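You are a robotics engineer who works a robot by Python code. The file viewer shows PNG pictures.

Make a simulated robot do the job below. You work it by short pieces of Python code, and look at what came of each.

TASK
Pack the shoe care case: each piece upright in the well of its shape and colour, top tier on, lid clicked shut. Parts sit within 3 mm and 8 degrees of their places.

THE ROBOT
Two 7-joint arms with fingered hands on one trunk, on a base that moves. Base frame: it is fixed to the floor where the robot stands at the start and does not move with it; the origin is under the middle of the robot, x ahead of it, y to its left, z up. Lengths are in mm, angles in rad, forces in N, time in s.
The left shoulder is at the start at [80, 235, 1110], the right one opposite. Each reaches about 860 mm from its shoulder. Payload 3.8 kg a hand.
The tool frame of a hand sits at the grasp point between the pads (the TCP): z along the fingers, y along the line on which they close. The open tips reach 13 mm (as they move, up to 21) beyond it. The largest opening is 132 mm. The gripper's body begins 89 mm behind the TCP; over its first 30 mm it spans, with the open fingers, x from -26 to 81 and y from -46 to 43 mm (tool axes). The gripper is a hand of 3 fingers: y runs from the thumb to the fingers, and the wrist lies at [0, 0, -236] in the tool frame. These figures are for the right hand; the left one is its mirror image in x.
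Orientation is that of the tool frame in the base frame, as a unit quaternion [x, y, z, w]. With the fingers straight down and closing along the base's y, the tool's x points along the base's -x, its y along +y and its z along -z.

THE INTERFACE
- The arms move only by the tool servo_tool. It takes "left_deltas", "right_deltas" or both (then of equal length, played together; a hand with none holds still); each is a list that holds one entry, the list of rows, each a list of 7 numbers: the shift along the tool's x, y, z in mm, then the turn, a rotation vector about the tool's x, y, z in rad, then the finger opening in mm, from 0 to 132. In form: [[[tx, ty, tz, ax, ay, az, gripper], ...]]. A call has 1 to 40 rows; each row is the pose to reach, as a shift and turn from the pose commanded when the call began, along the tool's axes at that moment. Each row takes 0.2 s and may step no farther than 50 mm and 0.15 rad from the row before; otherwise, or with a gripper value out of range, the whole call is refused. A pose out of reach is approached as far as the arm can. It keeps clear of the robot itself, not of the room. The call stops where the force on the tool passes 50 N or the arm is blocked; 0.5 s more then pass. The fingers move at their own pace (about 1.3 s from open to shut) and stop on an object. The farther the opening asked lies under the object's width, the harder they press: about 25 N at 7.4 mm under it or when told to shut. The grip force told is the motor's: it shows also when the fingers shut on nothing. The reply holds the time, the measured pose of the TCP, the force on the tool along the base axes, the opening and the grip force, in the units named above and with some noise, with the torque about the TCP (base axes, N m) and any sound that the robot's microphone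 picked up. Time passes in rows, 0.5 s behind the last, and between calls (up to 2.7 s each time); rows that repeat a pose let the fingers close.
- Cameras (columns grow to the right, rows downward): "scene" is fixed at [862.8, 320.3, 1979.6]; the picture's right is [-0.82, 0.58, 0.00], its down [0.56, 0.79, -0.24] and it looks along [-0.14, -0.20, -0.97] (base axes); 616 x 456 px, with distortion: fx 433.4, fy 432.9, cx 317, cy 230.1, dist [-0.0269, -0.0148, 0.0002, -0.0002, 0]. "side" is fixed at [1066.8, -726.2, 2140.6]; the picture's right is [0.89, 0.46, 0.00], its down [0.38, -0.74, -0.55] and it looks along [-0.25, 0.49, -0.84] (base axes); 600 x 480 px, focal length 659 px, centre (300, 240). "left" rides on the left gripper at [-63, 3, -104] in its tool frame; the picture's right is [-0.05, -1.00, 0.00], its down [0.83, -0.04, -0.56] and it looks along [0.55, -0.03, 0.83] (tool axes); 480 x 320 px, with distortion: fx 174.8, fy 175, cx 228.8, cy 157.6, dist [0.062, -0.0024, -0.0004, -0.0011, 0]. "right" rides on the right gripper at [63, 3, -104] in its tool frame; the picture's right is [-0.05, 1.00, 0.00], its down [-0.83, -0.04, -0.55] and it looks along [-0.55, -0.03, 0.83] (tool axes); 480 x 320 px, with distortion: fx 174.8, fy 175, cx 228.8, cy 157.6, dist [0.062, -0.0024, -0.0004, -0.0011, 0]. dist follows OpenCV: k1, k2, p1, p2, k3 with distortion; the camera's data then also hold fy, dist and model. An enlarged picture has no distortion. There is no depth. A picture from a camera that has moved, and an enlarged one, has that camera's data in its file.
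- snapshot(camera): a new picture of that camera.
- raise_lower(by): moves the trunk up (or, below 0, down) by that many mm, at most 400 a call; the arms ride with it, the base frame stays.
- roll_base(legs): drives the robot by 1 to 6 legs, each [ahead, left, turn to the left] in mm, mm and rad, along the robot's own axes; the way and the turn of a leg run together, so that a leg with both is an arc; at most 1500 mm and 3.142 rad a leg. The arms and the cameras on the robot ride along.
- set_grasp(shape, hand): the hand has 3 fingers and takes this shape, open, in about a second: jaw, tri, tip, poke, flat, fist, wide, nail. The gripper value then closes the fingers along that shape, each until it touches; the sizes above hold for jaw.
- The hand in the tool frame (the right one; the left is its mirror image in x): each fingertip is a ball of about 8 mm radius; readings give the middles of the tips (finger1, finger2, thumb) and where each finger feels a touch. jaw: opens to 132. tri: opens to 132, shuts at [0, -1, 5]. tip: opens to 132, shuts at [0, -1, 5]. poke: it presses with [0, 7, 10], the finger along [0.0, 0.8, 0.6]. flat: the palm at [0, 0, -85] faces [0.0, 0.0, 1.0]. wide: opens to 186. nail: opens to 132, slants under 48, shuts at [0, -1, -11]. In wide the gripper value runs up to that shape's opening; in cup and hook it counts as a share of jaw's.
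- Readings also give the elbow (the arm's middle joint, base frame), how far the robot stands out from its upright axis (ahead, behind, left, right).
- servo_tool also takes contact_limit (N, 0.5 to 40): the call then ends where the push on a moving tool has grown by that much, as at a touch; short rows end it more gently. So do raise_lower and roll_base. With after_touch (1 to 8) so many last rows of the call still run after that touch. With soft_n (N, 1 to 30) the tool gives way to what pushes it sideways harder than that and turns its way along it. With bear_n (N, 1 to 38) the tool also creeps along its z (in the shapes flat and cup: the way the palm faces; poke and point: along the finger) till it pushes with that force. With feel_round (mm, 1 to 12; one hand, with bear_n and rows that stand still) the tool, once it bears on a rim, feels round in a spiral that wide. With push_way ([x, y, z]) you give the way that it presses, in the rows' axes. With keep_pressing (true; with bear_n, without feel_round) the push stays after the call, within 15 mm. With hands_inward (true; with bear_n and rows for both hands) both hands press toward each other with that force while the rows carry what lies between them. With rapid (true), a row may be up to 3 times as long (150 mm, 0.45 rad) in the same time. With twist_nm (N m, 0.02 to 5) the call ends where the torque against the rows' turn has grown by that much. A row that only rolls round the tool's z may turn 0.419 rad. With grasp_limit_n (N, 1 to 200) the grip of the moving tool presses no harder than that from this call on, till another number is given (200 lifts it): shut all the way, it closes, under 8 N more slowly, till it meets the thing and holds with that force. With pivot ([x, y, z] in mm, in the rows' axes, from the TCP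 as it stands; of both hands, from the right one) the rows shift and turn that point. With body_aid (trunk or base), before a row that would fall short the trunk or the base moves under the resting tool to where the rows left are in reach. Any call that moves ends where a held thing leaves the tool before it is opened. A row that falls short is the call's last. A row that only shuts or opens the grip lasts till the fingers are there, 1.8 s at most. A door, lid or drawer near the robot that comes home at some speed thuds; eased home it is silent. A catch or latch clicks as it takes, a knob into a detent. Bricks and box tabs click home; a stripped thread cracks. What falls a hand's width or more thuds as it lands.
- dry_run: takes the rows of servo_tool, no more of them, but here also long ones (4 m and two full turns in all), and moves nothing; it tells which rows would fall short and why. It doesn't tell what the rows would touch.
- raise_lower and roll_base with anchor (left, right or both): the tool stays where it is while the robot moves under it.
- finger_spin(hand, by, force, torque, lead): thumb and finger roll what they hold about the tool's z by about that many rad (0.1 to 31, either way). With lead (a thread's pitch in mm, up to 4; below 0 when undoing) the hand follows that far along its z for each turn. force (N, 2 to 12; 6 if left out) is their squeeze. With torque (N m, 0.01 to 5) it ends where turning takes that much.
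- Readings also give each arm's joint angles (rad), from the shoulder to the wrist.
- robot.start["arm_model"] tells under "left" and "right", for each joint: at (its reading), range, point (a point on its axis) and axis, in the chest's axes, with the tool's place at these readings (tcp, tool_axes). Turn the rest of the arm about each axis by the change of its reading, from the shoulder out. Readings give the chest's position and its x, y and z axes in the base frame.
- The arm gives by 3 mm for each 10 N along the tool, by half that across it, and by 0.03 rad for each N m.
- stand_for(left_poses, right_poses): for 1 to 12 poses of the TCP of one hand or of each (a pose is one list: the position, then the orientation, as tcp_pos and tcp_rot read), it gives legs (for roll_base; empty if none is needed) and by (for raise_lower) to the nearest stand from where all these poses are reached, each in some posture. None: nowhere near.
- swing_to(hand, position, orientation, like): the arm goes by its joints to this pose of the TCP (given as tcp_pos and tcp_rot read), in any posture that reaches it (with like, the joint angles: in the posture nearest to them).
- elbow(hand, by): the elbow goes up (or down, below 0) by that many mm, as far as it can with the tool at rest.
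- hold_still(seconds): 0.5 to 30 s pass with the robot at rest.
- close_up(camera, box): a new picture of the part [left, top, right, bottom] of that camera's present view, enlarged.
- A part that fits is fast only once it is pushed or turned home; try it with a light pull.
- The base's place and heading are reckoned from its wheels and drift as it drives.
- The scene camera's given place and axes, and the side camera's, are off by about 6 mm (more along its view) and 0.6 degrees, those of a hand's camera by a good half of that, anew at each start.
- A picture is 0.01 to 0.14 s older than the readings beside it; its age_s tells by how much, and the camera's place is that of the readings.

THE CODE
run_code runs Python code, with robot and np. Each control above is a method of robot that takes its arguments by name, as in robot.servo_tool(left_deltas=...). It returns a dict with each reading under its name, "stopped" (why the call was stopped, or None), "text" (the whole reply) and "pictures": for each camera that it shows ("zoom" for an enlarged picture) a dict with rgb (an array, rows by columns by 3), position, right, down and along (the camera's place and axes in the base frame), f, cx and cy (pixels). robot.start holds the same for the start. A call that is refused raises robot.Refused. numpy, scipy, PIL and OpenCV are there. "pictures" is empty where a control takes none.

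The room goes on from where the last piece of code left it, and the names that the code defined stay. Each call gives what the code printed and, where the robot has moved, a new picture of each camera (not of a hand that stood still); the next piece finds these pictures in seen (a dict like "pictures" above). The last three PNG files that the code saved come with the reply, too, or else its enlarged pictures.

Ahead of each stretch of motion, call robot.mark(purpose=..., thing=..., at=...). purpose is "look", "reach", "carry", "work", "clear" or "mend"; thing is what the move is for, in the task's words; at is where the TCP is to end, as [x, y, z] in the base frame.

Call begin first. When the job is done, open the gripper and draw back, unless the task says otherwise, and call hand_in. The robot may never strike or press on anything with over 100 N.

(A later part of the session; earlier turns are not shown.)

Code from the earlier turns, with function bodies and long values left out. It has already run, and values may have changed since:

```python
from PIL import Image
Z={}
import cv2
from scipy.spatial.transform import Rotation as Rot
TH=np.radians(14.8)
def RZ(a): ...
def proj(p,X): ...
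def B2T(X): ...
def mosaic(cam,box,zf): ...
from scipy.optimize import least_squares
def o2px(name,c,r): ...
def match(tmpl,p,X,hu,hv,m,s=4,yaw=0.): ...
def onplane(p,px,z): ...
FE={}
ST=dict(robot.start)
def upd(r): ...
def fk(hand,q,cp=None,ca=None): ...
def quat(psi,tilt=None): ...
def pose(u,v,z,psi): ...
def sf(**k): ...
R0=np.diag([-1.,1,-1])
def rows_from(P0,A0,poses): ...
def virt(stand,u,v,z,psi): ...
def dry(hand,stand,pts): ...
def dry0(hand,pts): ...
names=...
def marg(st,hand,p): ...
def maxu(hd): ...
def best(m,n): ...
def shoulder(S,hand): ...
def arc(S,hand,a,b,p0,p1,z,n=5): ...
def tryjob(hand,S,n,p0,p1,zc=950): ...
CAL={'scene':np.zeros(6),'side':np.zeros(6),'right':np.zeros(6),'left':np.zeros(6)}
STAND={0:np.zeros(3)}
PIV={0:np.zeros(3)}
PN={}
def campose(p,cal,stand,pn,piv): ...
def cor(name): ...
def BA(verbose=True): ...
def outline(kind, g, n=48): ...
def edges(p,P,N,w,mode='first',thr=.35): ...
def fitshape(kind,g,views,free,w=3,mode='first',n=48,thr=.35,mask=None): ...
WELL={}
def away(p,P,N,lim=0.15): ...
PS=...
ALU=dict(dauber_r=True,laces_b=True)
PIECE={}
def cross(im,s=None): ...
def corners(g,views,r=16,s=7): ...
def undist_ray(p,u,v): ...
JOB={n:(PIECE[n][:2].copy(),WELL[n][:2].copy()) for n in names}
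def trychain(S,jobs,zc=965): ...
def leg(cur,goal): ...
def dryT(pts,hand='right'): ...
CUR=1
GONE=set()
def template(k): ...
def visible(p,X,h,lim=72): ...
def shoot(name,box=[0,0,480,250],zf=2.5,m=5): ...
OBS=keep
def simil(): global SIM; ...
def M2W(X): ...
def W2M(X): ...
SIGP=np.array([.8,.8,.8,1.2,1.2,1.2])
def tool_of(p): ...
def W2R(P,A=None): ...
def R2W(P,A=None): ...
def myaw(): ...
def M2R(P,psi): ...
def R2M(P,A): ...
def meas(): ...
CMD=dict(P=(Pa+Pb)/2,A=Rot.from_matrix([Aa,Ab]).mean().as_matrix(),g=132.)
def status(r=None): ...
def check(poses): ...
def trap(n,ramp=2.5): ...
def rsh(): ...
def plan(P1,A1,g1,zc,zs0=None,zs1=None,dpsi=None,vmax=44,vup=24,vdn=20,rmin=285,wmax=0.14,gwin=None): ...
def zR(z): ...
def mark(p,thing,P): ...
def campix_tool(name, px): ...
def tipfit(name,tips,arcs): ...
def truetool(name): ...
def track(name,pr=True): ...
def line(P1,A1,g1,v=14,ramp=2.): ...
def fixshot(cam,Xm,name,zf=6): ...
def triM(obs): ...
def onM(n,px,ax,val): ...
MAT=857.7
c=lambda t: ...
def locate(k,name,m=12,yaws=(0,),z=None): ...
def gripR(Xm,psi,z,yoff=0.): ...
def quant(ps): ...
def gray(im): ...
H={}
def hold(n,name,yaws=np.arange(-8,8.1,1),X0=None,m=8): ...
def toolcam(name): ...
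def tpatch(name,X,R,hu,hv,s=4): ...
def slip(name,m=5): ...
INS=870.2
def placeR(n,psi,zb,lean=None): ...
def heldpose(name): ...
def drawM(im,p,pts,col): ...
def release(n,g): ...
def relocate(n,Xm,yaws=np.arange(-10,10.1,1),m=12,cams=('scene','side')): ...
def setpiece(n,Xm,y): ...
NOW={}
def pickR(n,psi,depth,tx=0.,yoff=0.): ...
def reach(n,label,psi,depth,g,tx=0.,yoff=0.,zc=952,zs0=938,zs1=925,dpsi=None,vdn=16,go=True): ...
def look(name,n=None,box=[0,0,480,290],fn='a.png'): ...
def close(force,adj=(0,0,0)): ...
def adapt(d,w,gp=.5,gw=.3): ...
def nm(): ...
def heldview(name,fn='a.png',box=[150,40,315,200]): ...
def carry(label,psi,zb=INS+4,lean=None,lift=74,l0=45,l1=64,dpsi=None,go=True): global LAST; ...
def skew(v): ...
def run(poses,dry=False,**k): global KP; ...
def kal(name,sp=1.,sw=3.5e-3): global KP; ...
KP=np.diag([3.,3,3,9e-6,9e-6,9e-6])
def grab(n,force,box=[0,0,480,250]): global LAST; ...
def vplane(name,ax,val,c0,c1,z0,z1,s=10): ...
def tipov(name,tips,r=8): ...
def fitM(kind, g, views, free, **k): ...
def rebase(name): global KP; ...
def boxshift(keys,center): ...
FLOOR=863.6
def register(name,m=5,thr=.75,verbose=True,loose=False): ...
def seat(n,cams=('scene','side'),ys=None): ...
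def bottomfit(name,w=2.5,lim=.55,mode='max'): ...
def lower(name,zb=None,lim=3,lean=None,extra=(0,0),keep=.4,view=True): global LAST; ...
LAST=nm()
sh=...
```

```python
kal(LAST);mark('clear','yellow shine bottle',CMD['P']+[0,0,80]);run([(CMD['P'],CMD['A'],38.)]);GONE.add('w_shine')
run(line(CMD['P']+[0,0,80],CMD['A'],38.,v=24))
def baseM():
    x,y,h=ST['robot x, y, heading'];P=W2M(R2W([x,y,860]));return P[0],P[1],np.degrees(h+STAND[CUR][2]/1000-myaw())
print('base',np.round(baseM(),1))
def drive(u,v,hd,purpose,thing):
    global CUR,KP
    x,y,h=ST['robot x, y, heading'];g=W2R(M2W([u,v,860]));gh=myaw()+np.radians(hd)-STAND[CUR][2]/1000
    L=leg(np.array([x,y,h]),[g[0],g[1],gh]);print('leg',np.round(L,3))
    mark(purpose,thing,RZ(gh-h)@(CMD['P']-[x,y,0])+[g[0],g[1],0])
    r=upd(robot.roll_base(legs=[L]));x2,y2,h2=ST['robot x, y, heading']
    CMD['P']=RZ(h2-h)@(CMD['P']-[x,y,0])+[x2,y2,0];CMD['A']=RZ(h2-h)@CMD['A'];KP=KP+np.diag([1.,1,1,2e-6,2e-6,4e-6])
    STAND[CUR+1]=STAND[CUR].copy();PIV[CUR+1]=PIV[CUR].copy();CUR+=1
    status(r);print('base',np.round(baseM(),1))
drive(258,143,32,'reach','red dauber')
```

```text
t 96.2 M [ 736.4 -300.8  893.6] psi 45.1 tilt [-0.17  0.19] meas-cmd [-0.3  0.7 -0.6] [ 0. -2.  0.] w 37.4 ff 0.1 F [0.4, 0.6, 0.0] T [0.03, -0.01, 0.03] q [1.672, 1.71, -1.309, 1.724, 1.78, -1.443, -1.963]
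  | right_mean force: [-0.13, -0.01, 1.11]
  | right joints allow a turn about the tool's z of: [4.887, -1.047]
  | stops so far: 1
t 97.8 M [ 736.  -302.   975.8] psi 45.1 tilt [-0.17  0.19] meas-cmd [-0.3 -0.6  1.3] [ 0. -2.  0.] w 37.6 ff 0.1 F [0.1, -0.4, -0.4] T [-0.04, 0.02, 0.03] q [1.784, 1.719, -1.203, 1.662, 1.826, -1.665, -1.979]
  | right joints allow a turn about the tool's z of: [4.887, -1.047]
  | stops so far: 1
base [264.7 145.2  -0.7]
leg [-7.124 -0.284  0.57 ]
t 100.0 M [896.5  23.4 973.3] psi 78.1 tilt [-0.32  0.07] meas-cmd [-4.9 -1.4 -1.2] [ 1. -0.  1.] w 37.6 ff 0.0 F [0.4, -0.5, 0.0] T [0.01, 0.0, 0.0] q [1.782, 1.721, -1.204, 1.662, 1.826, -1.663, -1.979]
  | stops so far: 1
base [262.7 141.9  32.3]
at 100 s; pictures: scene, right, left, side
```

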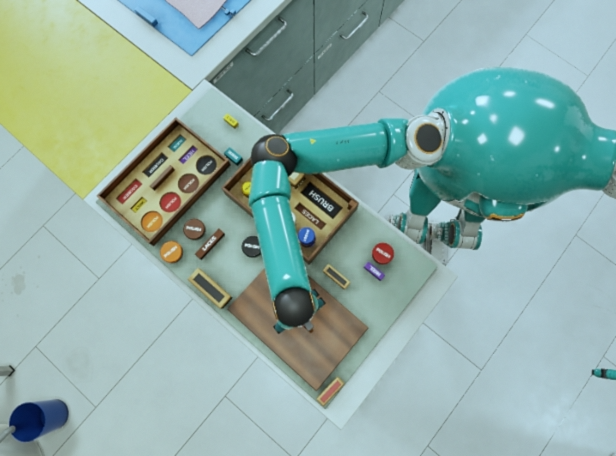

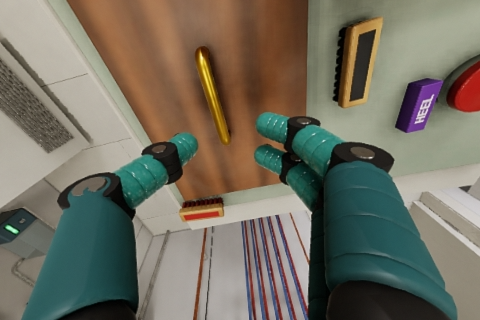

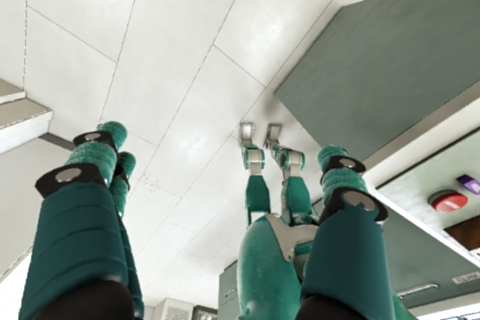

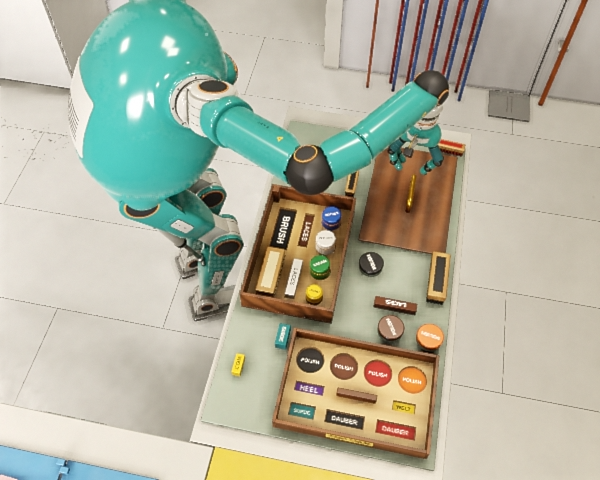

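```python
SPRIOR={}
def fitstand(s=None):
    s=CUR if s is None else s;SPRIOR.setdefault(s,STAND[s].copy())
    pics=[n for n in OBS if Z[n].get('stand')==s and Z[n]['cam']=='right' and len(OBS[n])>0][-8:]
    D=[(Z[n],Z[n]['X3'],np.array(list(OBS[n].values()))) for n in pics]
    def f(v):
        out=[(v[:3]-SPRIOR[s])/[10,10,15]]
        for i,(p0,X,px) in enumerate(D):
            pn=v[3+6*i:9+6*i];C,Rc=campose(p0,CAL['right'],v[:3],pn,PIV[s]);Y=(X-C)@Rc
            e=(Y[:,:2]/Y[:,2:]-(px-[p0['cx'],p0['cy']])/p0['f'])*Y[:,2:];d=np.linalg.norm(Y,axis=1,keepdims=True)
            out+=[(e/((0.08+0.0004*d)*d/Y[:,2:])).ravel(),pn/SIGP]
        return np.concatenate(out)
    r=least_squares(f,np.r_[STAND[s],np.concatenate([PN[n] for n in pics])]);r=least_squares(f,r.x,loss='soft_l1',f_scale=3)
    STAND[s]=r.x[:3]
    for i,n in enumerate(pics): PN[n]=r.x[3+6*i:9+6*i]
    print('stand',s,STAND[s].round(1),'last pn',PN[pics[-1]].round(1))
def shoot(name,box=[0,0,480,250],zf=2.5,m=5,loose=False):
    Z[name]=mosaic('right',box,zf);Z[name]['stand']=CUR;Z[name]['st']=dict(ST)
    register(name,m,loose=loose);Z[name]['X3']=np.array([FE[k]['X'] for k in OBS[name]])
def relock():
    global LAST,KP
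    LAST=nm();shoot(LAST,box=[0,0,480,290],m=14,loose=True);print(list(OBS[LAST]))
    CMD['P']=(tool_of(Z[LAST])[0]+meas()[0])/2;KP[:3,:]=0;KP[:,:3]=0;KP[:3,:3]=np.eye(3)*1.2
    fitstand();track(LAST);print('base',np.round(baseM(),1))
seat('shine');relock()
ims=[vplane('SD',1,193.2-12,975,1000,851,895,14),vplane(LAST,0,764+12,10,45,851,895,14)];Image.fromarray(np.hstack(ims)).save('a.png')
```

```text
shine yaw -0.5 top minus seated [-0.7  0.3  0. ] [0.1, 0.1]
R35 labels 2 / 2 rms 0.04 pn [0.1 0.6 0.4 0.4 0.9 3.3]
['dauber_k', 'heel']
stand 2 [ 1.  -1.   7.3] last pn [0.  0.  0.3 0.1 0.2 0. ]
true M [897.5  23.2 974.7] 78.26 [-0.2   0.06] true-cmd [ 0.7 -0.3  0.8] [ 1.4 -2.   1.4]
base [262.  140.4  32.5]
at 100 s; pictures: a.png
```

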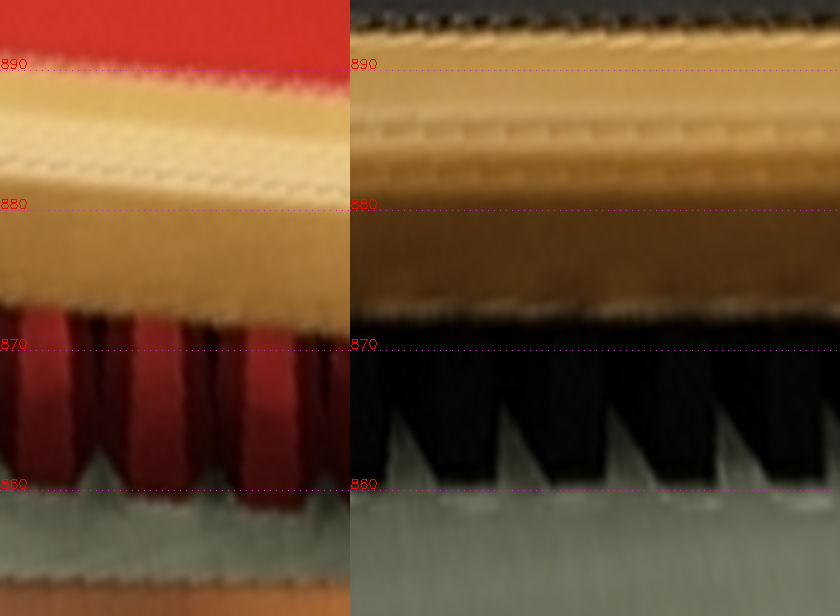

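```python
reach('dauber_r','red dauber',0,7.6,37.6,tx=-.5,yoff=-1.,zc=0,zs0=0,zs1=925,vdn=14)
LAST=nm();look(LAST,'dauber_r');kal(LAST)
```

```text
18 every row is in reach
t 104.1 M [987.  194.  881.2] psi -4.9 tilt [0.23 0.66] meas-cmd [-0.3 -0.1  1.4] [ 4. -2.  1.] w 37.6 ff 0.0 F [-0.8, 0.2, 0.6] T [-0.05, -0.03, 0.0] q [1.801, 1.075, -1.299, 0.99, 1.656, -1.55, -0.604]
  | right_touch: [-, -, [4.5, -30.5, 14.0]]
  | right joints allow a turn about the tool's z of: [3.491, -2.269]
  | stops so far: 1
no labels
true M [987.4 194.1 881. ] -4.74 [0.27 0.54] true-cmd [ 0.  -0.   1.2] [ 1.7 -3.7  3.8]
label score 0.67 yaw 0.0 centre in tool [ 2.5 -0.1 -2.3] moved [-2.4  1.   0. ]
at 104 s; pictures: scene, right, side, a.png
```

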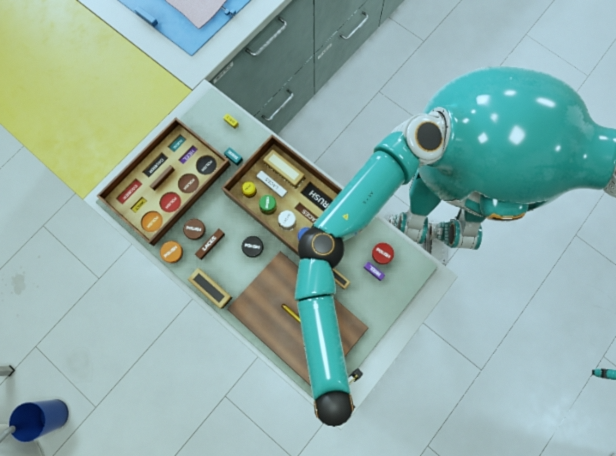

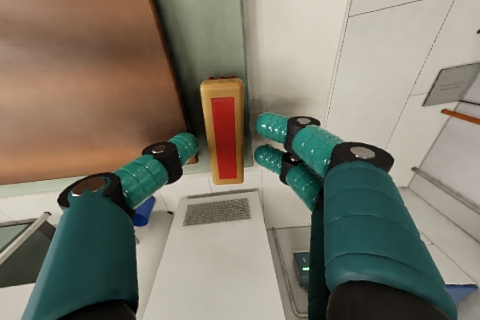

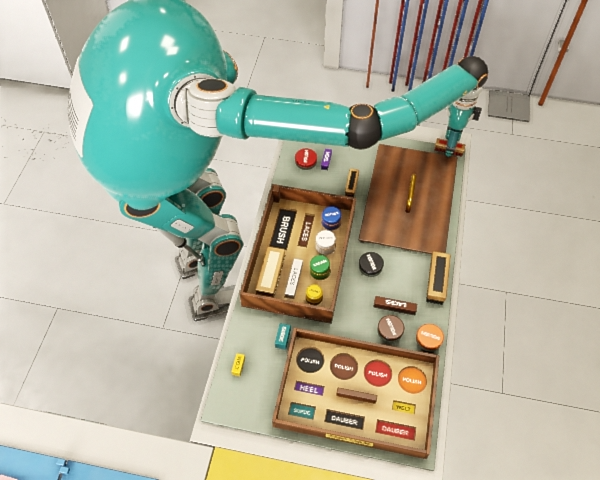

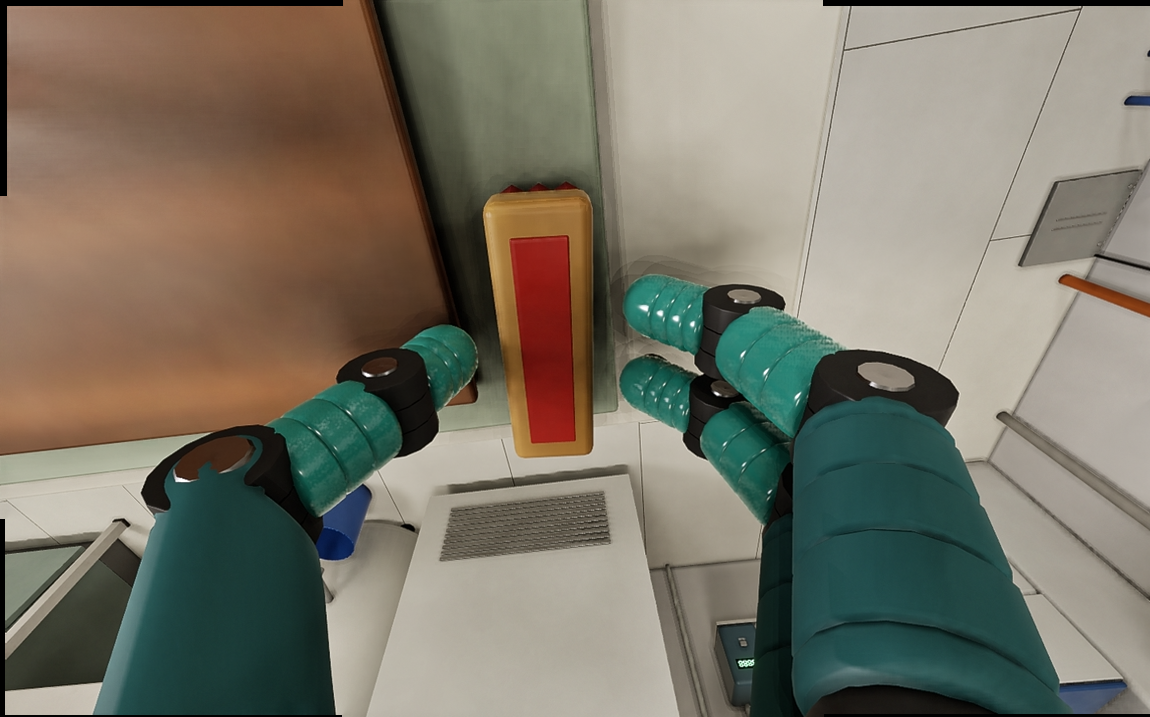

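```python
_hold0=hold
def hold(n,name,yaws=None,X0=None,m=8):
    if n[:5] not in('daube','brush'): return _hold0(n,name,yaws,X0,m)
    g0=PIECE[n].copy();g0[:2]=NOW[n][0][:2];g0[3]+=np.radians(NOW[n][1])
    g,e,k=fitM('r',g0,[name],[0,1,3],w=3.5,mode='max',n=120)
    g2,e2,k=fitM('r',g,[name],[0,1,2,3],w=1.5,mode='max',n=120);print('fit',g[:3].round(1),round(e,2),'free z',g2[:3].round(1),round(e2,2))
    if len(OBS[name])<2: g=(g+g2)/2
    P,A=truetool(name);X=M2W([g[0],g[1],g[2]]);y=g[3]-PIECE[n][3]
    H.update(n=n,lab=A.T@(X-P),c=A.T@(X-P),Rt=A.T@RZ(TH+y),Rp=A.T@RZ(myaw()+g[3]),h=PIECE[n][2]-MAT)
    H['t']=tpatch(name,H['lab'],H['Rt'],*FE[n]['h']);print('held',n,'centre in tool',H['c'].round(1),'yaw',np.degrees(y).round(2))
grab('dauber_r',5);heldview(LAST)
```

```text
t 105.4 M [987.2 194.1 880.7] psi -4.9 tilt [0.23 0.66] meas-cmd [-0.2 -0.1  0.2] [ 3. -2. -1.] w 20.0 ff 5.4 F [0.3, 0.5, 0.2] T [0.0, -0.01, 0.0] q [1.801, 1.077, -1.299, 0.991, 1.656, -1.548, -0.602]
  | right_mean force: [-0.31, -0.14, 0.83]
  | right_touch: [[11.0, 11.2, 5.4], [-11.9, 11.4, 5.1], [-0.3, -13.0, 4.3]]
  | right joints allow a turn about the tool's z of: [3.491, -2.269]
  | stops so far: 1
[[12.2, 15.7, 5.8], [-12.3, 16.9, 5.5], [-0.1, -19.8, 3.9]]
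no labels
true M [987.5 194.1 880.5] -4.74 [0.29 0.58] true-cmd [ 0.2  0.  -0. ] [ 1.9 -3.1  2.8]
fit [986.1 193.5 883.5] 0.0 free z [986.1 193.5 883.6] 0.0
held dauber_r centre in tool [ 1.4 -0.7 -3. ] yaw 0.65
at 105 s; pictures: scene, right, side, a.png
```

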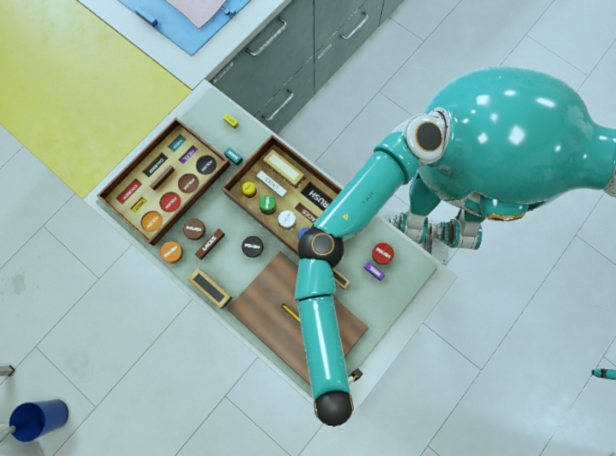

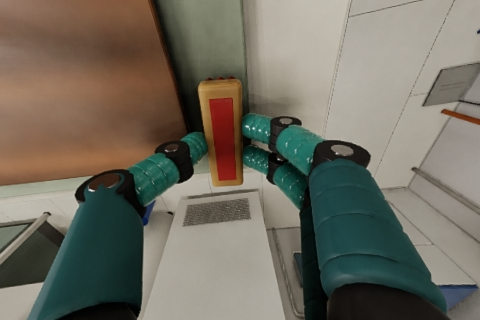

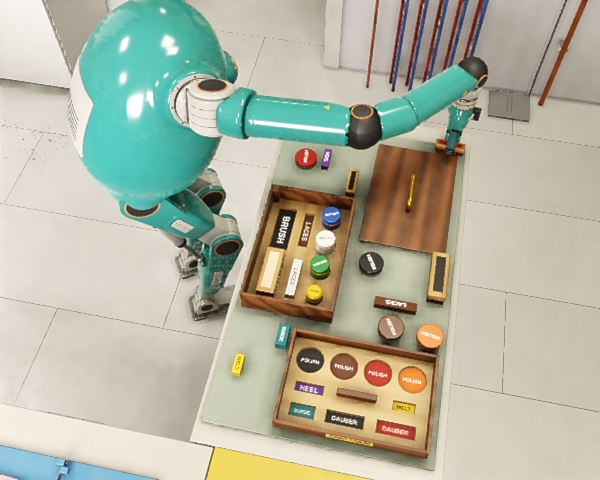

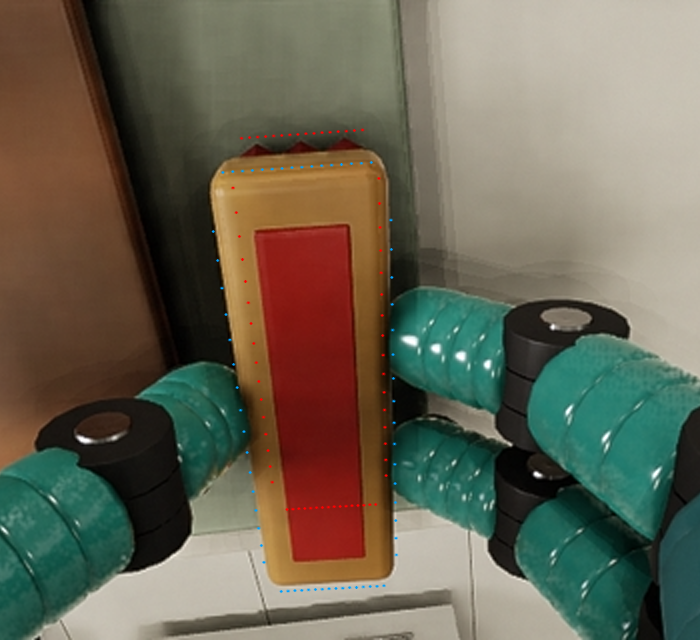

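```python
def virt(stand,u,v,z,psi):
    bu,bv,hd=stand;x,y,h=ST['robot x, y, heading']
    P=RZ(h-np.radians(hd))@np.array([(u-bu)*SIM[0],(v-bv)*SIM[0],zR(z)])+[x,y,0];return P,RZ(h+np.radians(psi-hd))@R0,40
def chain(S,jobs,zc=955):
    b=baseM();c=R2M(CMD['P'],CMD['A']);s=np.array(S[:2])+RZ(np.radians(S[2]-b[2]))[:2,:2]@(c[0][:2]-b[:2]);p=c[1]+S[2]-b[2]
    pts=[(*s,zc,p)];lab=['lift']
    for n,p0,p1 in jobs:
        a,w=JOB[n];zp={'tier':940,'lid':985}.get(n,885);z2=max(zc,zp+30)
        if p0 is not None:
            q=arc(S,'right',s,a,p,p0,zc,3)+[(*a,878,p0),(*a,z2,p0)];pts+=q;lab+=[n+' pick']*len(q);s,p=a,p0
        q=arc(S,'right',s,w,p,p1,z2,3)+[(*w,zp,p1),(*w,z2,p1)];pts+=q;lab+=[n+' put']*len(q);s,p=w,p1
    t=robot.dry_run(right_deltas=[rows_from(CMD['P'],CMD['A'],[virt(S,*q) for q in pts])])['text'].split('\n')[0]
    if 'row ' in t and 'every' not in t: t=lab[int(t.split('row ')[1].split(',')[0].split(' ')[0])-1]+': '+t[:170]
    print(S,[j[0] for j in jobs],t)
for S in((250,-105,22),(255,-95,19)):
    chain(S,[('dauber_r',None,0),('welt',-90,0),('suede',0,-90)])
    chain(S,[('polish_r',-45,-140),('heel',-90,0)])
    chain(S,[('polish_o',-110,-170),('polish_b',-120,-140),('polish_k',-140,-140)])
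    chain(S,[('laces_b',0,90),('brush_k',-90,-90)])
    chain(S,[('tier',0,-90),('lid',-90,-90)])
```

```text
(250, -105, 22) ['dauber_r', 'welt', 'suede'] welt pick: right hand would fall short: row 9, 10, 11, 12 (row 9: joint 2 at its end (1 is at the shoulder); short by 41.0 mm and 0.192 rad; another posture of the arm reaches the l
(250, -105, 22) ['polish_r', 'heel'] every row is in reach
(250, -105, 22) ['polish_o', 'polish_b', 'polish_k'] every row is in reach
(250, -105, 22) ['laces_b', 'brush_k'] every row is in reach
(250, -105, 22) ['tier', 'lid'] every row is in reach
(255, -95, 19) ['dauber_r', 'welt', 'suede'] welt pick: right hand would fall short: row 9, 10, 11 (row 9: joint 2 at its end (1 is at the shoulder); short by 14.0 mm and 0.07 rad; another posture of the arm reaches the last p
(255, -95, 19) ['polish_r', 'heel'] every row is in reach
(255, -95, 19) ['polish_o', 'polish_b', 'polish_k'] every row is in reach
(255, -95, 19) ['laces_b', 'brush_k'] every row is in reach
(255, -95, 19) ['tier', 'lid'] every row is in reach
at 105 s; pictures: scene, side
```

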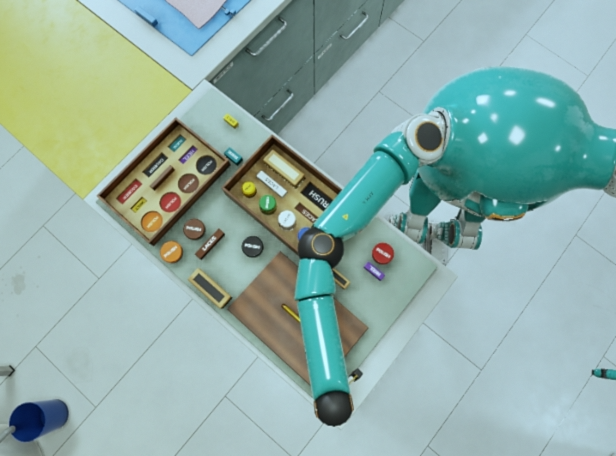

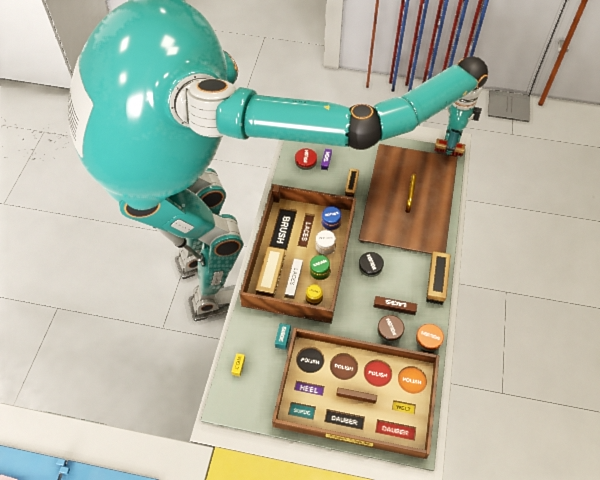

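```python
for S in((259,-88,16),(259,-100,14),(259,-75,17)):
    chain(S,[('dauber_r',None,0),('welt',-90,0),('suede',0,-90)],zc=945)
    chain(S,[('polish_o',-110,-170),('brush_k',-90,-90),('lid',-90,-90)],zc=960)
```

```text
(259, -88, 16) ['dauber_r', 'welt', 'suede'] every row is in reach
(259, -88, 16) ['polish_o', 'brush_k', 'lid'] every row is in reach
(259, -100, 14) ['dauber_r', 'welt', 'suede'] every row is in reach
(259, -100, 14) ['polish_o', 'brush_k', 'lid'] lid pick: right hand would fall short: row 26 (row 26: the arm is stretched; short by 22.0 mm and 0.0 rad; another posture of the arm reaches the last pose; with body_aid the robot
(259, -75, 17) ['dauber_r', 'welt', 'suede'] welt pick: right hand would fall short: row 9, 11 (row 9: joint 2 at its end (1 is at the shoulder); short by 5.0 mm and 0.017 rad; another posture of the arm reaches the last pose;
(259, -75, 17) ['polish_o', 'brush_k', 'lid'] every row is in reach
at 105 s; pictures: scene, side
```

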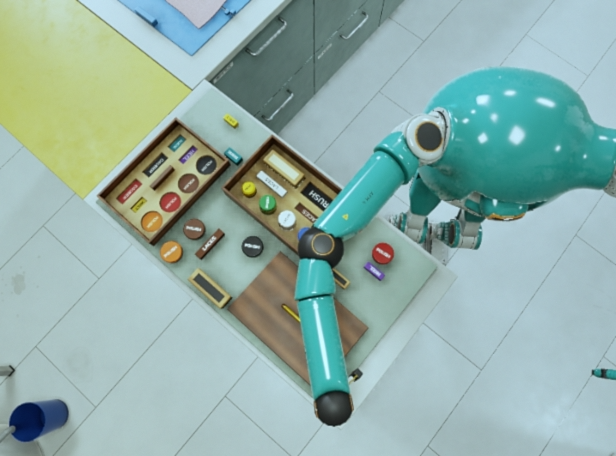

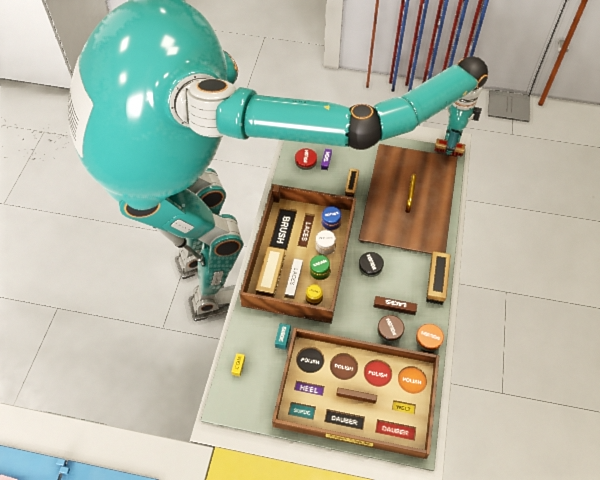

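```python
def drive(goals,purpose,thing,at=None):
    global CUR,KP
    x,y,h=ST['robot x, y, heading'];cur=np.array([x,y,h]);L=[]
    for u,v,hd in goals:
        g=W2R(M2W([u,v,860]));g=np.array([g[0],g[1],myaw()+np.radians(hd)-STAND[CUR][2]/1000]);L.append(leg(cur,g));cur=g
    print('legs',np.round(L,3))
    mark(purpose,thing,RZ(g[2]-h)@(CMD['P']-[x,y,0])+[g[0],g[1],0] if at is None else at)
    r=upd(robot.roll_base(legs=L));x2,y2,h2=ST['robot x, y, heading']
    CMD['P']=RZ(h2-h)@(CMD['P']-[x,y,0])+[x2,y2,0];CMD['A']=RZ(h2-h)@CMD['A'];KP=KP+np.diag([1.,1,1,2e-6,2e-6,4e-6])
    STAND[CUR+1]=STAND[CUR].copy();PIV[CUR+1]=PIV[CUR].copy();CUR+=1
    status(r);print('base',np.round(baseM(),1));return r
Pw=placeR('dauber_r',0,FLOOR)[0];mark('carry','red dauber',Pw)
r=run(line(CMD['P']+[0,0,72],CMD['A'],0.,v=18))
if not r['stopped']:
    drive([(252,55,15.7),(259,-90,15.7)],'carry','red dauber',Pw)
    relock();slip(LAST)
```

```text
t 107.0 M [988.2 193.8 952.5] psi -4.9 tilt [0.25 0.77] meas-cmd [ 0.9 -0.1 -0.2] [ 5. -1. -1.] w 19.4 ff 5.0 F [0.2, 0.0, -0.3] T [0.01, -0.03, 0.0] q [1.909, 1.082, -1.26, 0.939, 1.651, -1.688, -0.627]
  | right_touch: [[11.4, 11.6, 4.8], [-12.8, 11.3, 4.9], [-0.6, -12.8, 4.5]]
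  | right joints allow a turn about the tool's z of: [3.665, -2.269]
  | stops so far: 1
legs [[ -44.114  -73.85    -0.295]
 [ -32.396 -141.041    0.   ]]
t 110.2 M [ 963.6 -263.3  950.5] psi -22.5 tilt [0.54 0.54] meas-cmd [ 4.8 -3.4 -2.2] [ 3. -5. -3.] w 19.3 ff 4.9 F [-0.2, -0.1, -0.5] T [0.05, -0.01, 0.0] q [1.908, 1.084, -1.26, 0.942, 1.651, -1.688, -0.625]
  | right_touch: [[11.9, 10.7, 4.9], [-11.2, 11.2, 4.3], [-0.5, -12.8, 3.3]]
  | stops so far: 1
base [251.6 -93.   15.2]
R38 labels 3 / 3 rms 0.05 pn [ 0.9  6.1 -0.2 -0.6 -1.2  5.5]
['laces_b', 'polish_b', 'w_polish_r']
stand 3 [ 2.   3.7 12.9] last pn [ 0.  0.  0. -0. -0.  0.]
true M [ 964.9 -257.7  951.7] -22.03 [0.47 0.53] true-cmd [-0.6 -0.3  0.6] [ 2.  -3.5 -0.6]
base [253.3 -91.   15.5]
slip score 0.76 yaw 0.0 shift in tool [ 0.5  -0.05 -0.  ]
at 110 s; pictures: scene, right, left, side, 719_zoom.png, 720_zoom.png, 721_zoom.png
```

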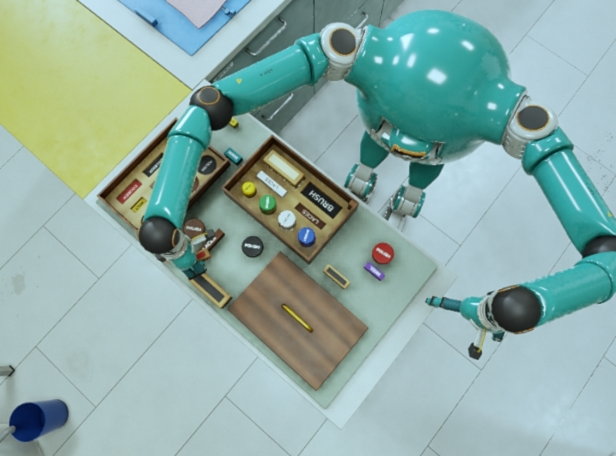

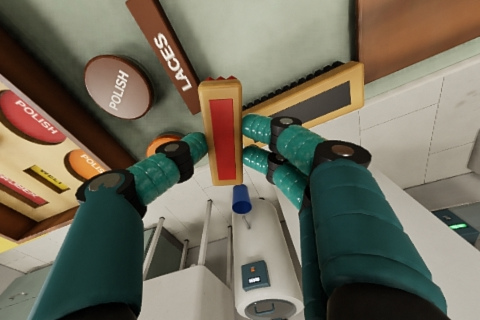

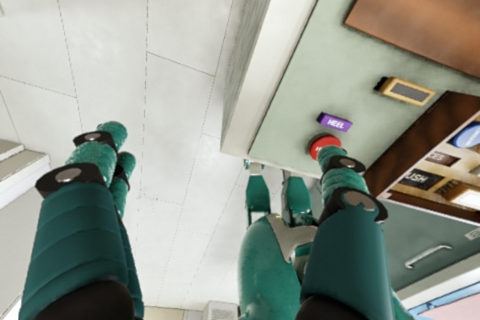

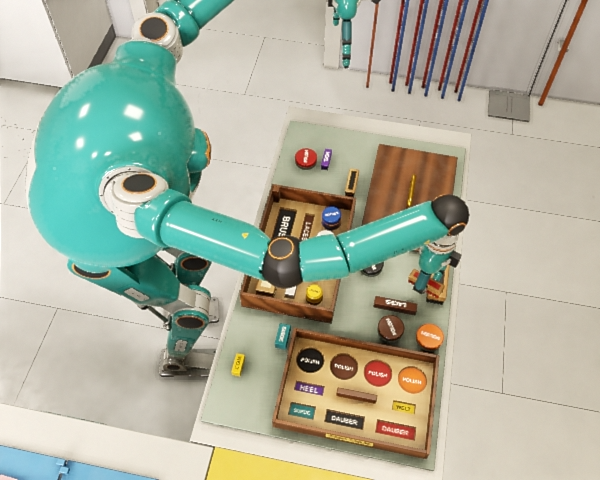

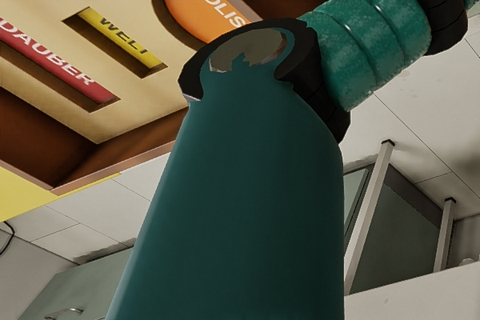

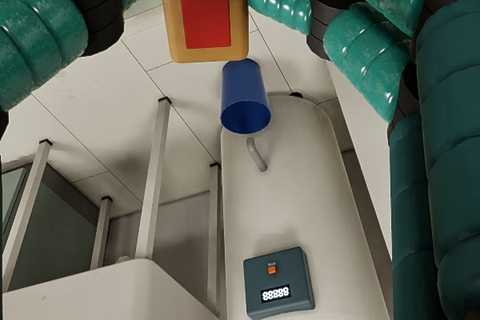

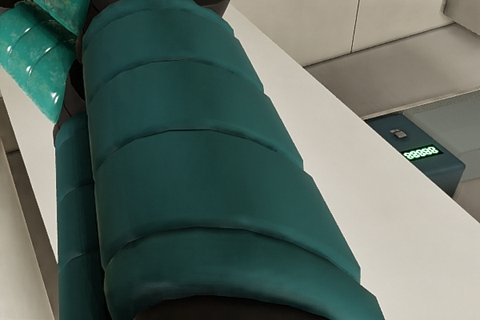

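```python
_slip0=slip
def slip(name,m=5):
    n=H['n']
    if n[:5] not in('daube','brush'): return _slip0(name,m)
    p=toolcam(name);R=RZ(TH)@H['Rp'].T
    p.update(position=R@(p['position']-H['c']),right=R@p['right'],down=R@p['down'],along=R@p['along'])
    g,e,k=fitshape('r',[0,0,0,0,*(PIECE[n][4:]*SIM[0])],[p],[0,1,3],w=2.5,mode='max',n=120)
    s=H['Rp']@[g[0],g[1],0];print('slip: resid',round(e,2),'yaw',np.degrees(g[3]).round(2),'shift in tool',s.round(2))
    return (1. if e<.25 else 0.,np.degrees(g[3]),s)
slip(LAST)
carry('red dauber',0,zb=INS+5.5,lean=(-7,0,0),lift=0,l0=-10,l1=-12)
```

```text
slip: resid 0.08 yaw -0.21 shift in tool [-0.3   0.01  0.  ]
14 every row is in reach
t 113.3 M [ 949.7 -548.4  898. ] psi -0.5 tilt [ 0.34 -6.38] meas-cmd [ 0.6  0.  -0.2] [ 1. -2. -6.] w 19.3 ff 5.3 F [0.9, -0.1, -0.6] T [0.01, 0.01, -0.02] q [1.667, 1.393, -1.258, 0.73, 1.599, -1.576, -1.567]
  | right_touch: [[12.6, 10.9, 4.4], [-12.2, 10.8, 4.1], [0.4, -12.8, 3.8]]
  | right joints allow a turn about the tool's z of: [4.538, -1.396]
  | stops so far: 1
no labels
true M [ 947.8 -548.5  898.2] -0.44 [ 0.29 -6.42] true-cmd [-1.1 -0.6 -0. ] [-0.3 -1.3 -4.2]
slip: resid 0.15 yaw -0.58 shift in tool [-0.08  0.06  0.  ]
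underside minus well [-1.13 -0.26] z 875.7 yaw -0.82 lean [-0.04  7.02]
at 113 s; pictures: scene, right, side, a.png
```

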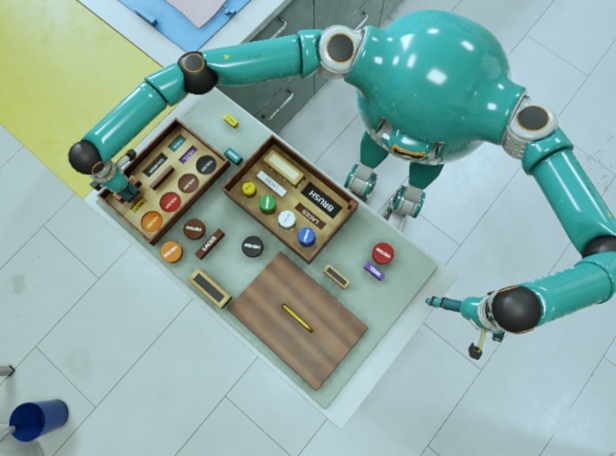

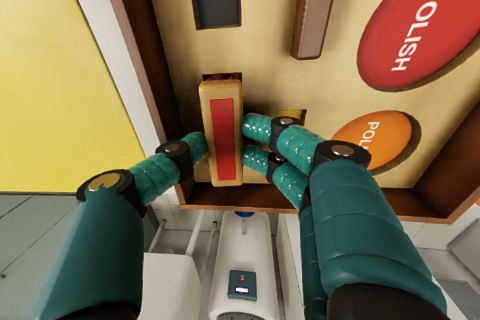

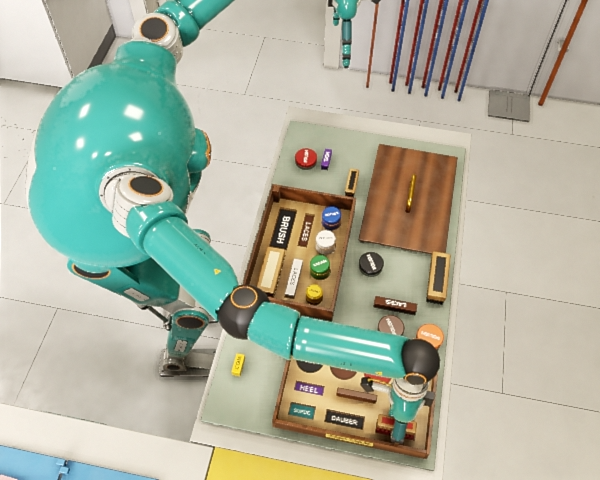

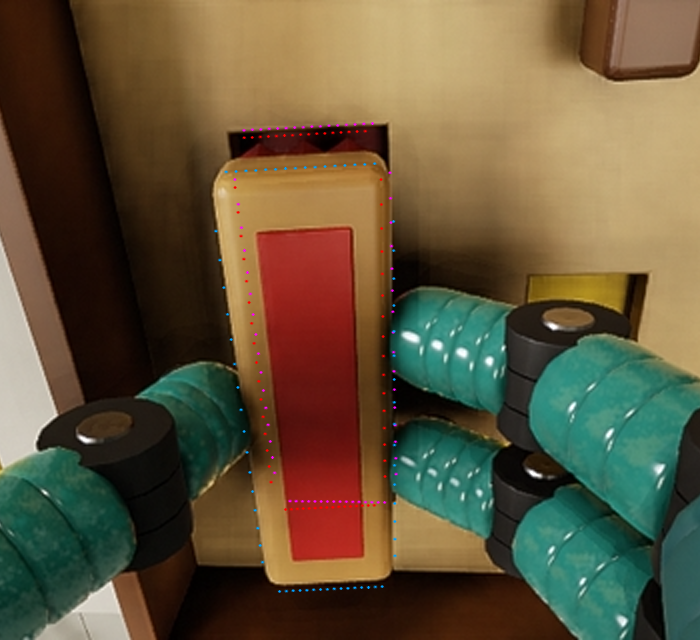

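```python
def rimreg(name,held=True,w=2.5):
    p0=Z[name];rgb=p0['rgb'];Hh,Ww=rgb.shape[:2];lab=OBS.get(name,{});X3=np.array([FE[k]['X'] for k in lab]).reshape(-1,3);px=np.array(list(lab.values())).reshape(-1,2)
    hull=None
    if held:
        n=H['n'];kind,a,b=PS[n.split('_')[0]]
        if kind=='r' and n not in ALU: a,b=b,a
        O=outline('c',[0,0,0,0,a+1,0],32)[0] if kind=='c' else np.array([[i*(a+1),j*(b+1),0] for i in(1,-1) for j in(1,-1)],float)
        hull=cv2.convexHull(proj(toolcam(name),H['c']+np.r_[O,O-[0,0,H['h']]]@H['Rp'].T).astype(np.float32))
    for ww in(w,1.2):
        p=cor(name);PP=[];NN=[];QQ=[]
        for n in names:
            if 'w_'+n in GONE: continue
            kind=PS[n.split('_')[0]][0];P,N=outline(kind,WELL[n],40);P=M2W(P);N=N@SIM[1].T
            ok=((P-p['position'])@p['along']>30)&(np.linalg.norm(P-p['position'],axis=1)<300)
            if not ok.any(): continue
            P,N=P[ok],N[ok];q=proj(p,P);qo=proj(p,P+N*3.2);ok=(q.min(1)>15)&(q[:,0]<Ww-15)&(q[:,1]<Hh-15)&(qo.min(1)>2)&(qo[:,0]<Ww-2)&(qo[:,1]<Hh-2)
            P,N,q,qo=P[ok],N[ok],q[ok],qo[ok]
            if len(P)==0: continue
            c=rgb[qo[:,1].astype(int),qo[:,0].astype(int)].astype(float)+1
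            ok=(c[:,0]/c[:,1]>1.08)&(c[:,0]/c[:,1]<1.42)&(c[:,1]/c[:,2]>1.2)&(c[:,1]/c[:,2]<2.1)&(c[:,0]>50)
            if hull is not None: ok&=np.array([cv2.pointPolygonTest(hull,(float(x),float(y)),False)<0 for x,y in q])
            P,N=P[ok],N[ok]
            if len(P)==0: continue
            for i,e in edges(p,B2T(P),B2T(N),ww,'first',.4): PP.append(P[i]);NN.append(N[i]);QQ.append(e)
        if len(PP)<8: print('rims: too few');return
        PP,NN,QQ=map(np.array,(PP,NN,QQ));D=np.c_[(QQ-[p0['cx'],p0['cy']])/p0['f'],np.ones(len(QQ))]
        def f(v):
            C,Rc=campose(p0,CAL['right'],STAND[p0['stand']],v,PIV[p0['stand']]);d=D@Rc.T;X=C+d*((PP[:,2]-C[2])/d[:,2])[:,None]
            out=[((X-PP)*NN).sum(1)/.45,v/SIGP]
            if len(X3):
                Y=(X3-C)@Rc;e=(Y[:,:2]/Y[:,2:]-(px-[p0['cx'],p0['cy']])/p0['f'])*Y[:,2:];dd=np.linalg.norm(Y,axis=1,keepdims=True);out.append((e/((0.08+0.0004*dd)*dd/Y[:,2:])).ravel())
            return np.concatenate(out)
        r=least_squares(f,PN[name],loss='cauchy',f_scale=1.5);PN[name]=r.x
    print('rims',len(PP),'med',(np.median(abs(r.fun[:len(PP)]))*.45).round(2),'pn',r.x.round(1))
_shoot0=shoot
def shoot(name,box=[0,0,480,250],zf=2.5,m=5,loose=False):
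    _shoot0(name,box,zf,m,loose)
    if not loose: rimreg(name,held=CMD['g']==0 and ST['right_finger_force']>1.5 and H.get('n') in GONE and H.get('ok',True))
rimreg(LAST);track(LAST);heldpose(LAST);heldview(LAST)
```

```text
rims 72 med 0.1 pn [-0.3 -0.   0.8 -0.1 -0.1  0.3]
true M [ 947.6 -548.5  899. ] -0.42 [ 0.29 -6.43] true-cmd [-1.4 -0.6  0.8] [-0.4 -1.4 -3.9]
underside minus well [-1.4  -0.23] z 876.5 yaw -0.81 lean [-0.04  7.03]
at 113 s; pictures: a.png
```

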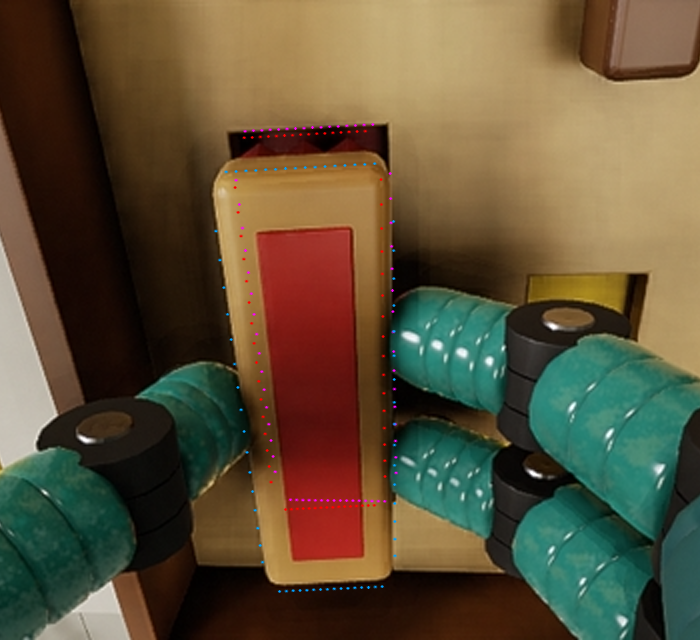

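```python
r=lower(LAST,865.2,lim=2.5,lean=(-7,0,0),extra=(0,-.3),keep=.6)
```

```text
underside minus well [-1.4  -0.23] z 876.5 yaw -0.81 lean [-0.04  7.03]
move [  1.2   0.2 -11.1] [ 0.  3. 14.]
t 114.8 M [ 950.5 -547.9  886.9] psi 0.4 tilt [ 0.27 -6.37] meas-cmd [ 1.1  0.9 -0.8] [ 0. -2. -2.] w 19.3 ff 4.4 F [-0.5, 0.7, -0.7] T [-0.01, 0.03, 0.02] q [1.644, 1.388, -1.253, 0.731, 1.602, -1.555, -1.58]
  | right_touch: [[11.7, 11.0, 4.6], [-11.8, 10.7, 5.1], [0.1, -12.8, 4.1]]
  | right joints allow a turn about the tool's z of: [4.538, -1.396]
  | stops so far: 1
no labels
rims 69 med 0.1 pn [-0.2 -1.6  0.2 -0.7  0.  -0. ]
true M [ 948.6 -548.5  888. ] 0.44 [ 0.4  -6.33] true-cmd [-0.7 -0.1  0.4] [ 1.5 -3.4 -0.9]
slip: resid 0.15 yaw 0.03 shift in tool [-0.02  0.    0.  ]
underside minus well [-0.36 -0.15] z 865.5 yaw 0.06 lean [-0.16  6.93]
at 115 s; pictures: scene, right, side, a.png
```

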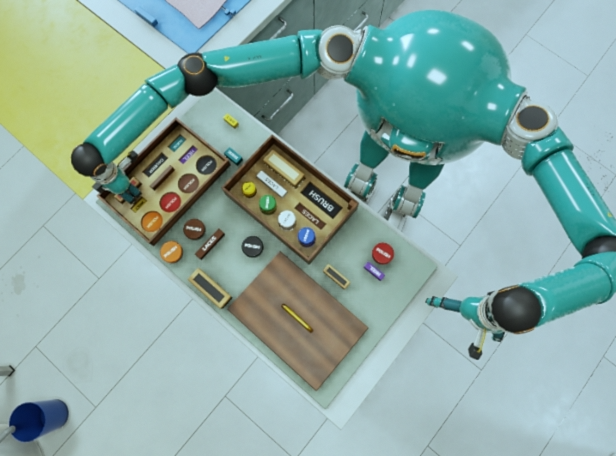

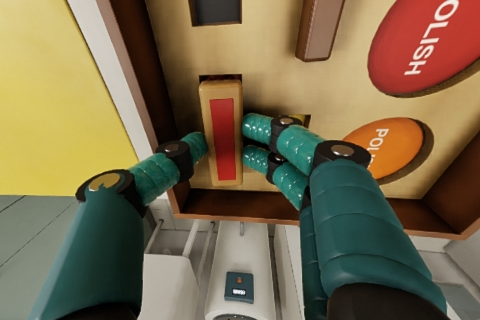

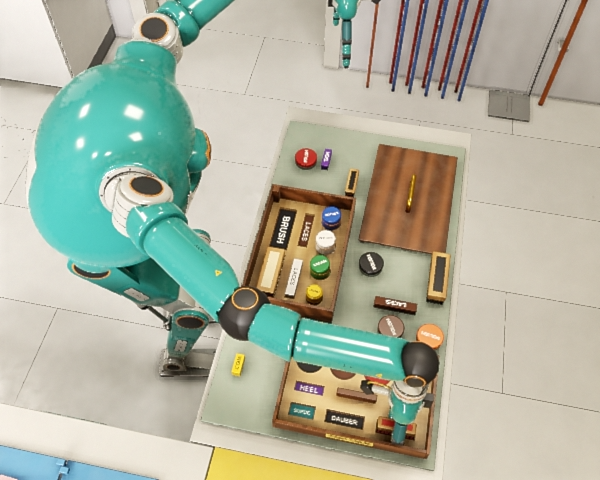

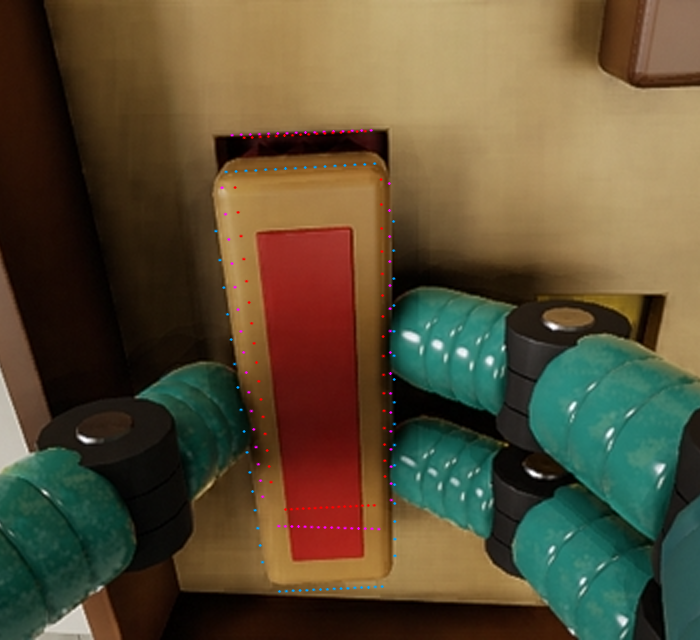

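```python
kal(LAST);release('red dauber',27);GONE.add('w_dauber_r')
ps=reach('welt','yellow welt block',-90,6.5,33,tx=-1.5,yoff=-.5,zc=935,zs0=920,zs1=915,vdn=14)
if ps is None:
    seat('dauber_r',ys=np.arange(1,10,1.))
    LAST=nm();look(LAST,'welt');kal(LAST)
```

```text
t 115.8 M [ 950.6 -547.8  886.9] psi 0.4 tilt [ 0.27 -6.37] meas-cmd [ 1.4  1.1 -0.9] [ 0. -1. -2.] w 25.8 ff 0.1 F [0.2, -0.1, -0.1] T [0.0, -0.01, 0.0] q [1.644, 1.388, -1.253, 0.731, 1.602, -1.555, -1.58]
  | right_mean force: [-0.03, -0.14, 0.26]
  | right joints allow a turn about the tool's z of: [4.538, -1.396]
  | stops so far: 1
21 every row is in reach
t 120.3 M [ 616.  -484.6  872. ] psi -89.7 tilt [1.49 0.15] meas-cmd [ 1.1  0.4 -1.5] [ 2.  1. -1.] w 30.5 ff 0.2 F [-0.5, -0.2, 0.5] T [0.0, -0.01, 0.01] q [1.496, 2.452, -1.511, 2.375, 1.791, -1.059, 0.499]
  | right joints allow a turn about the tool's z of: [2.618, -3.491]
  | stops so far: 1
dauber_r yaw 5.5 top minus seated [-0.3  1.3 -0. ] [0.0, 0.0]
no labels
rims 42 med 0.09 pn [-1.2 -0.2  0.5 -0.3 -0.5 -0.2]
true M [ 613.9 -482.8  873.1] -89.82 [1.42 0.28] true-cmd [-1.4  1.6 -0.4] [ 4.3  2.5 -2.9]
label score 0.98 yaw 0.0 centre in tool [-1.7  0.4 -2.7] moved [-0.2  0.2  0. ]
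at 120 s; pictures: scene, right, side, a.png
```

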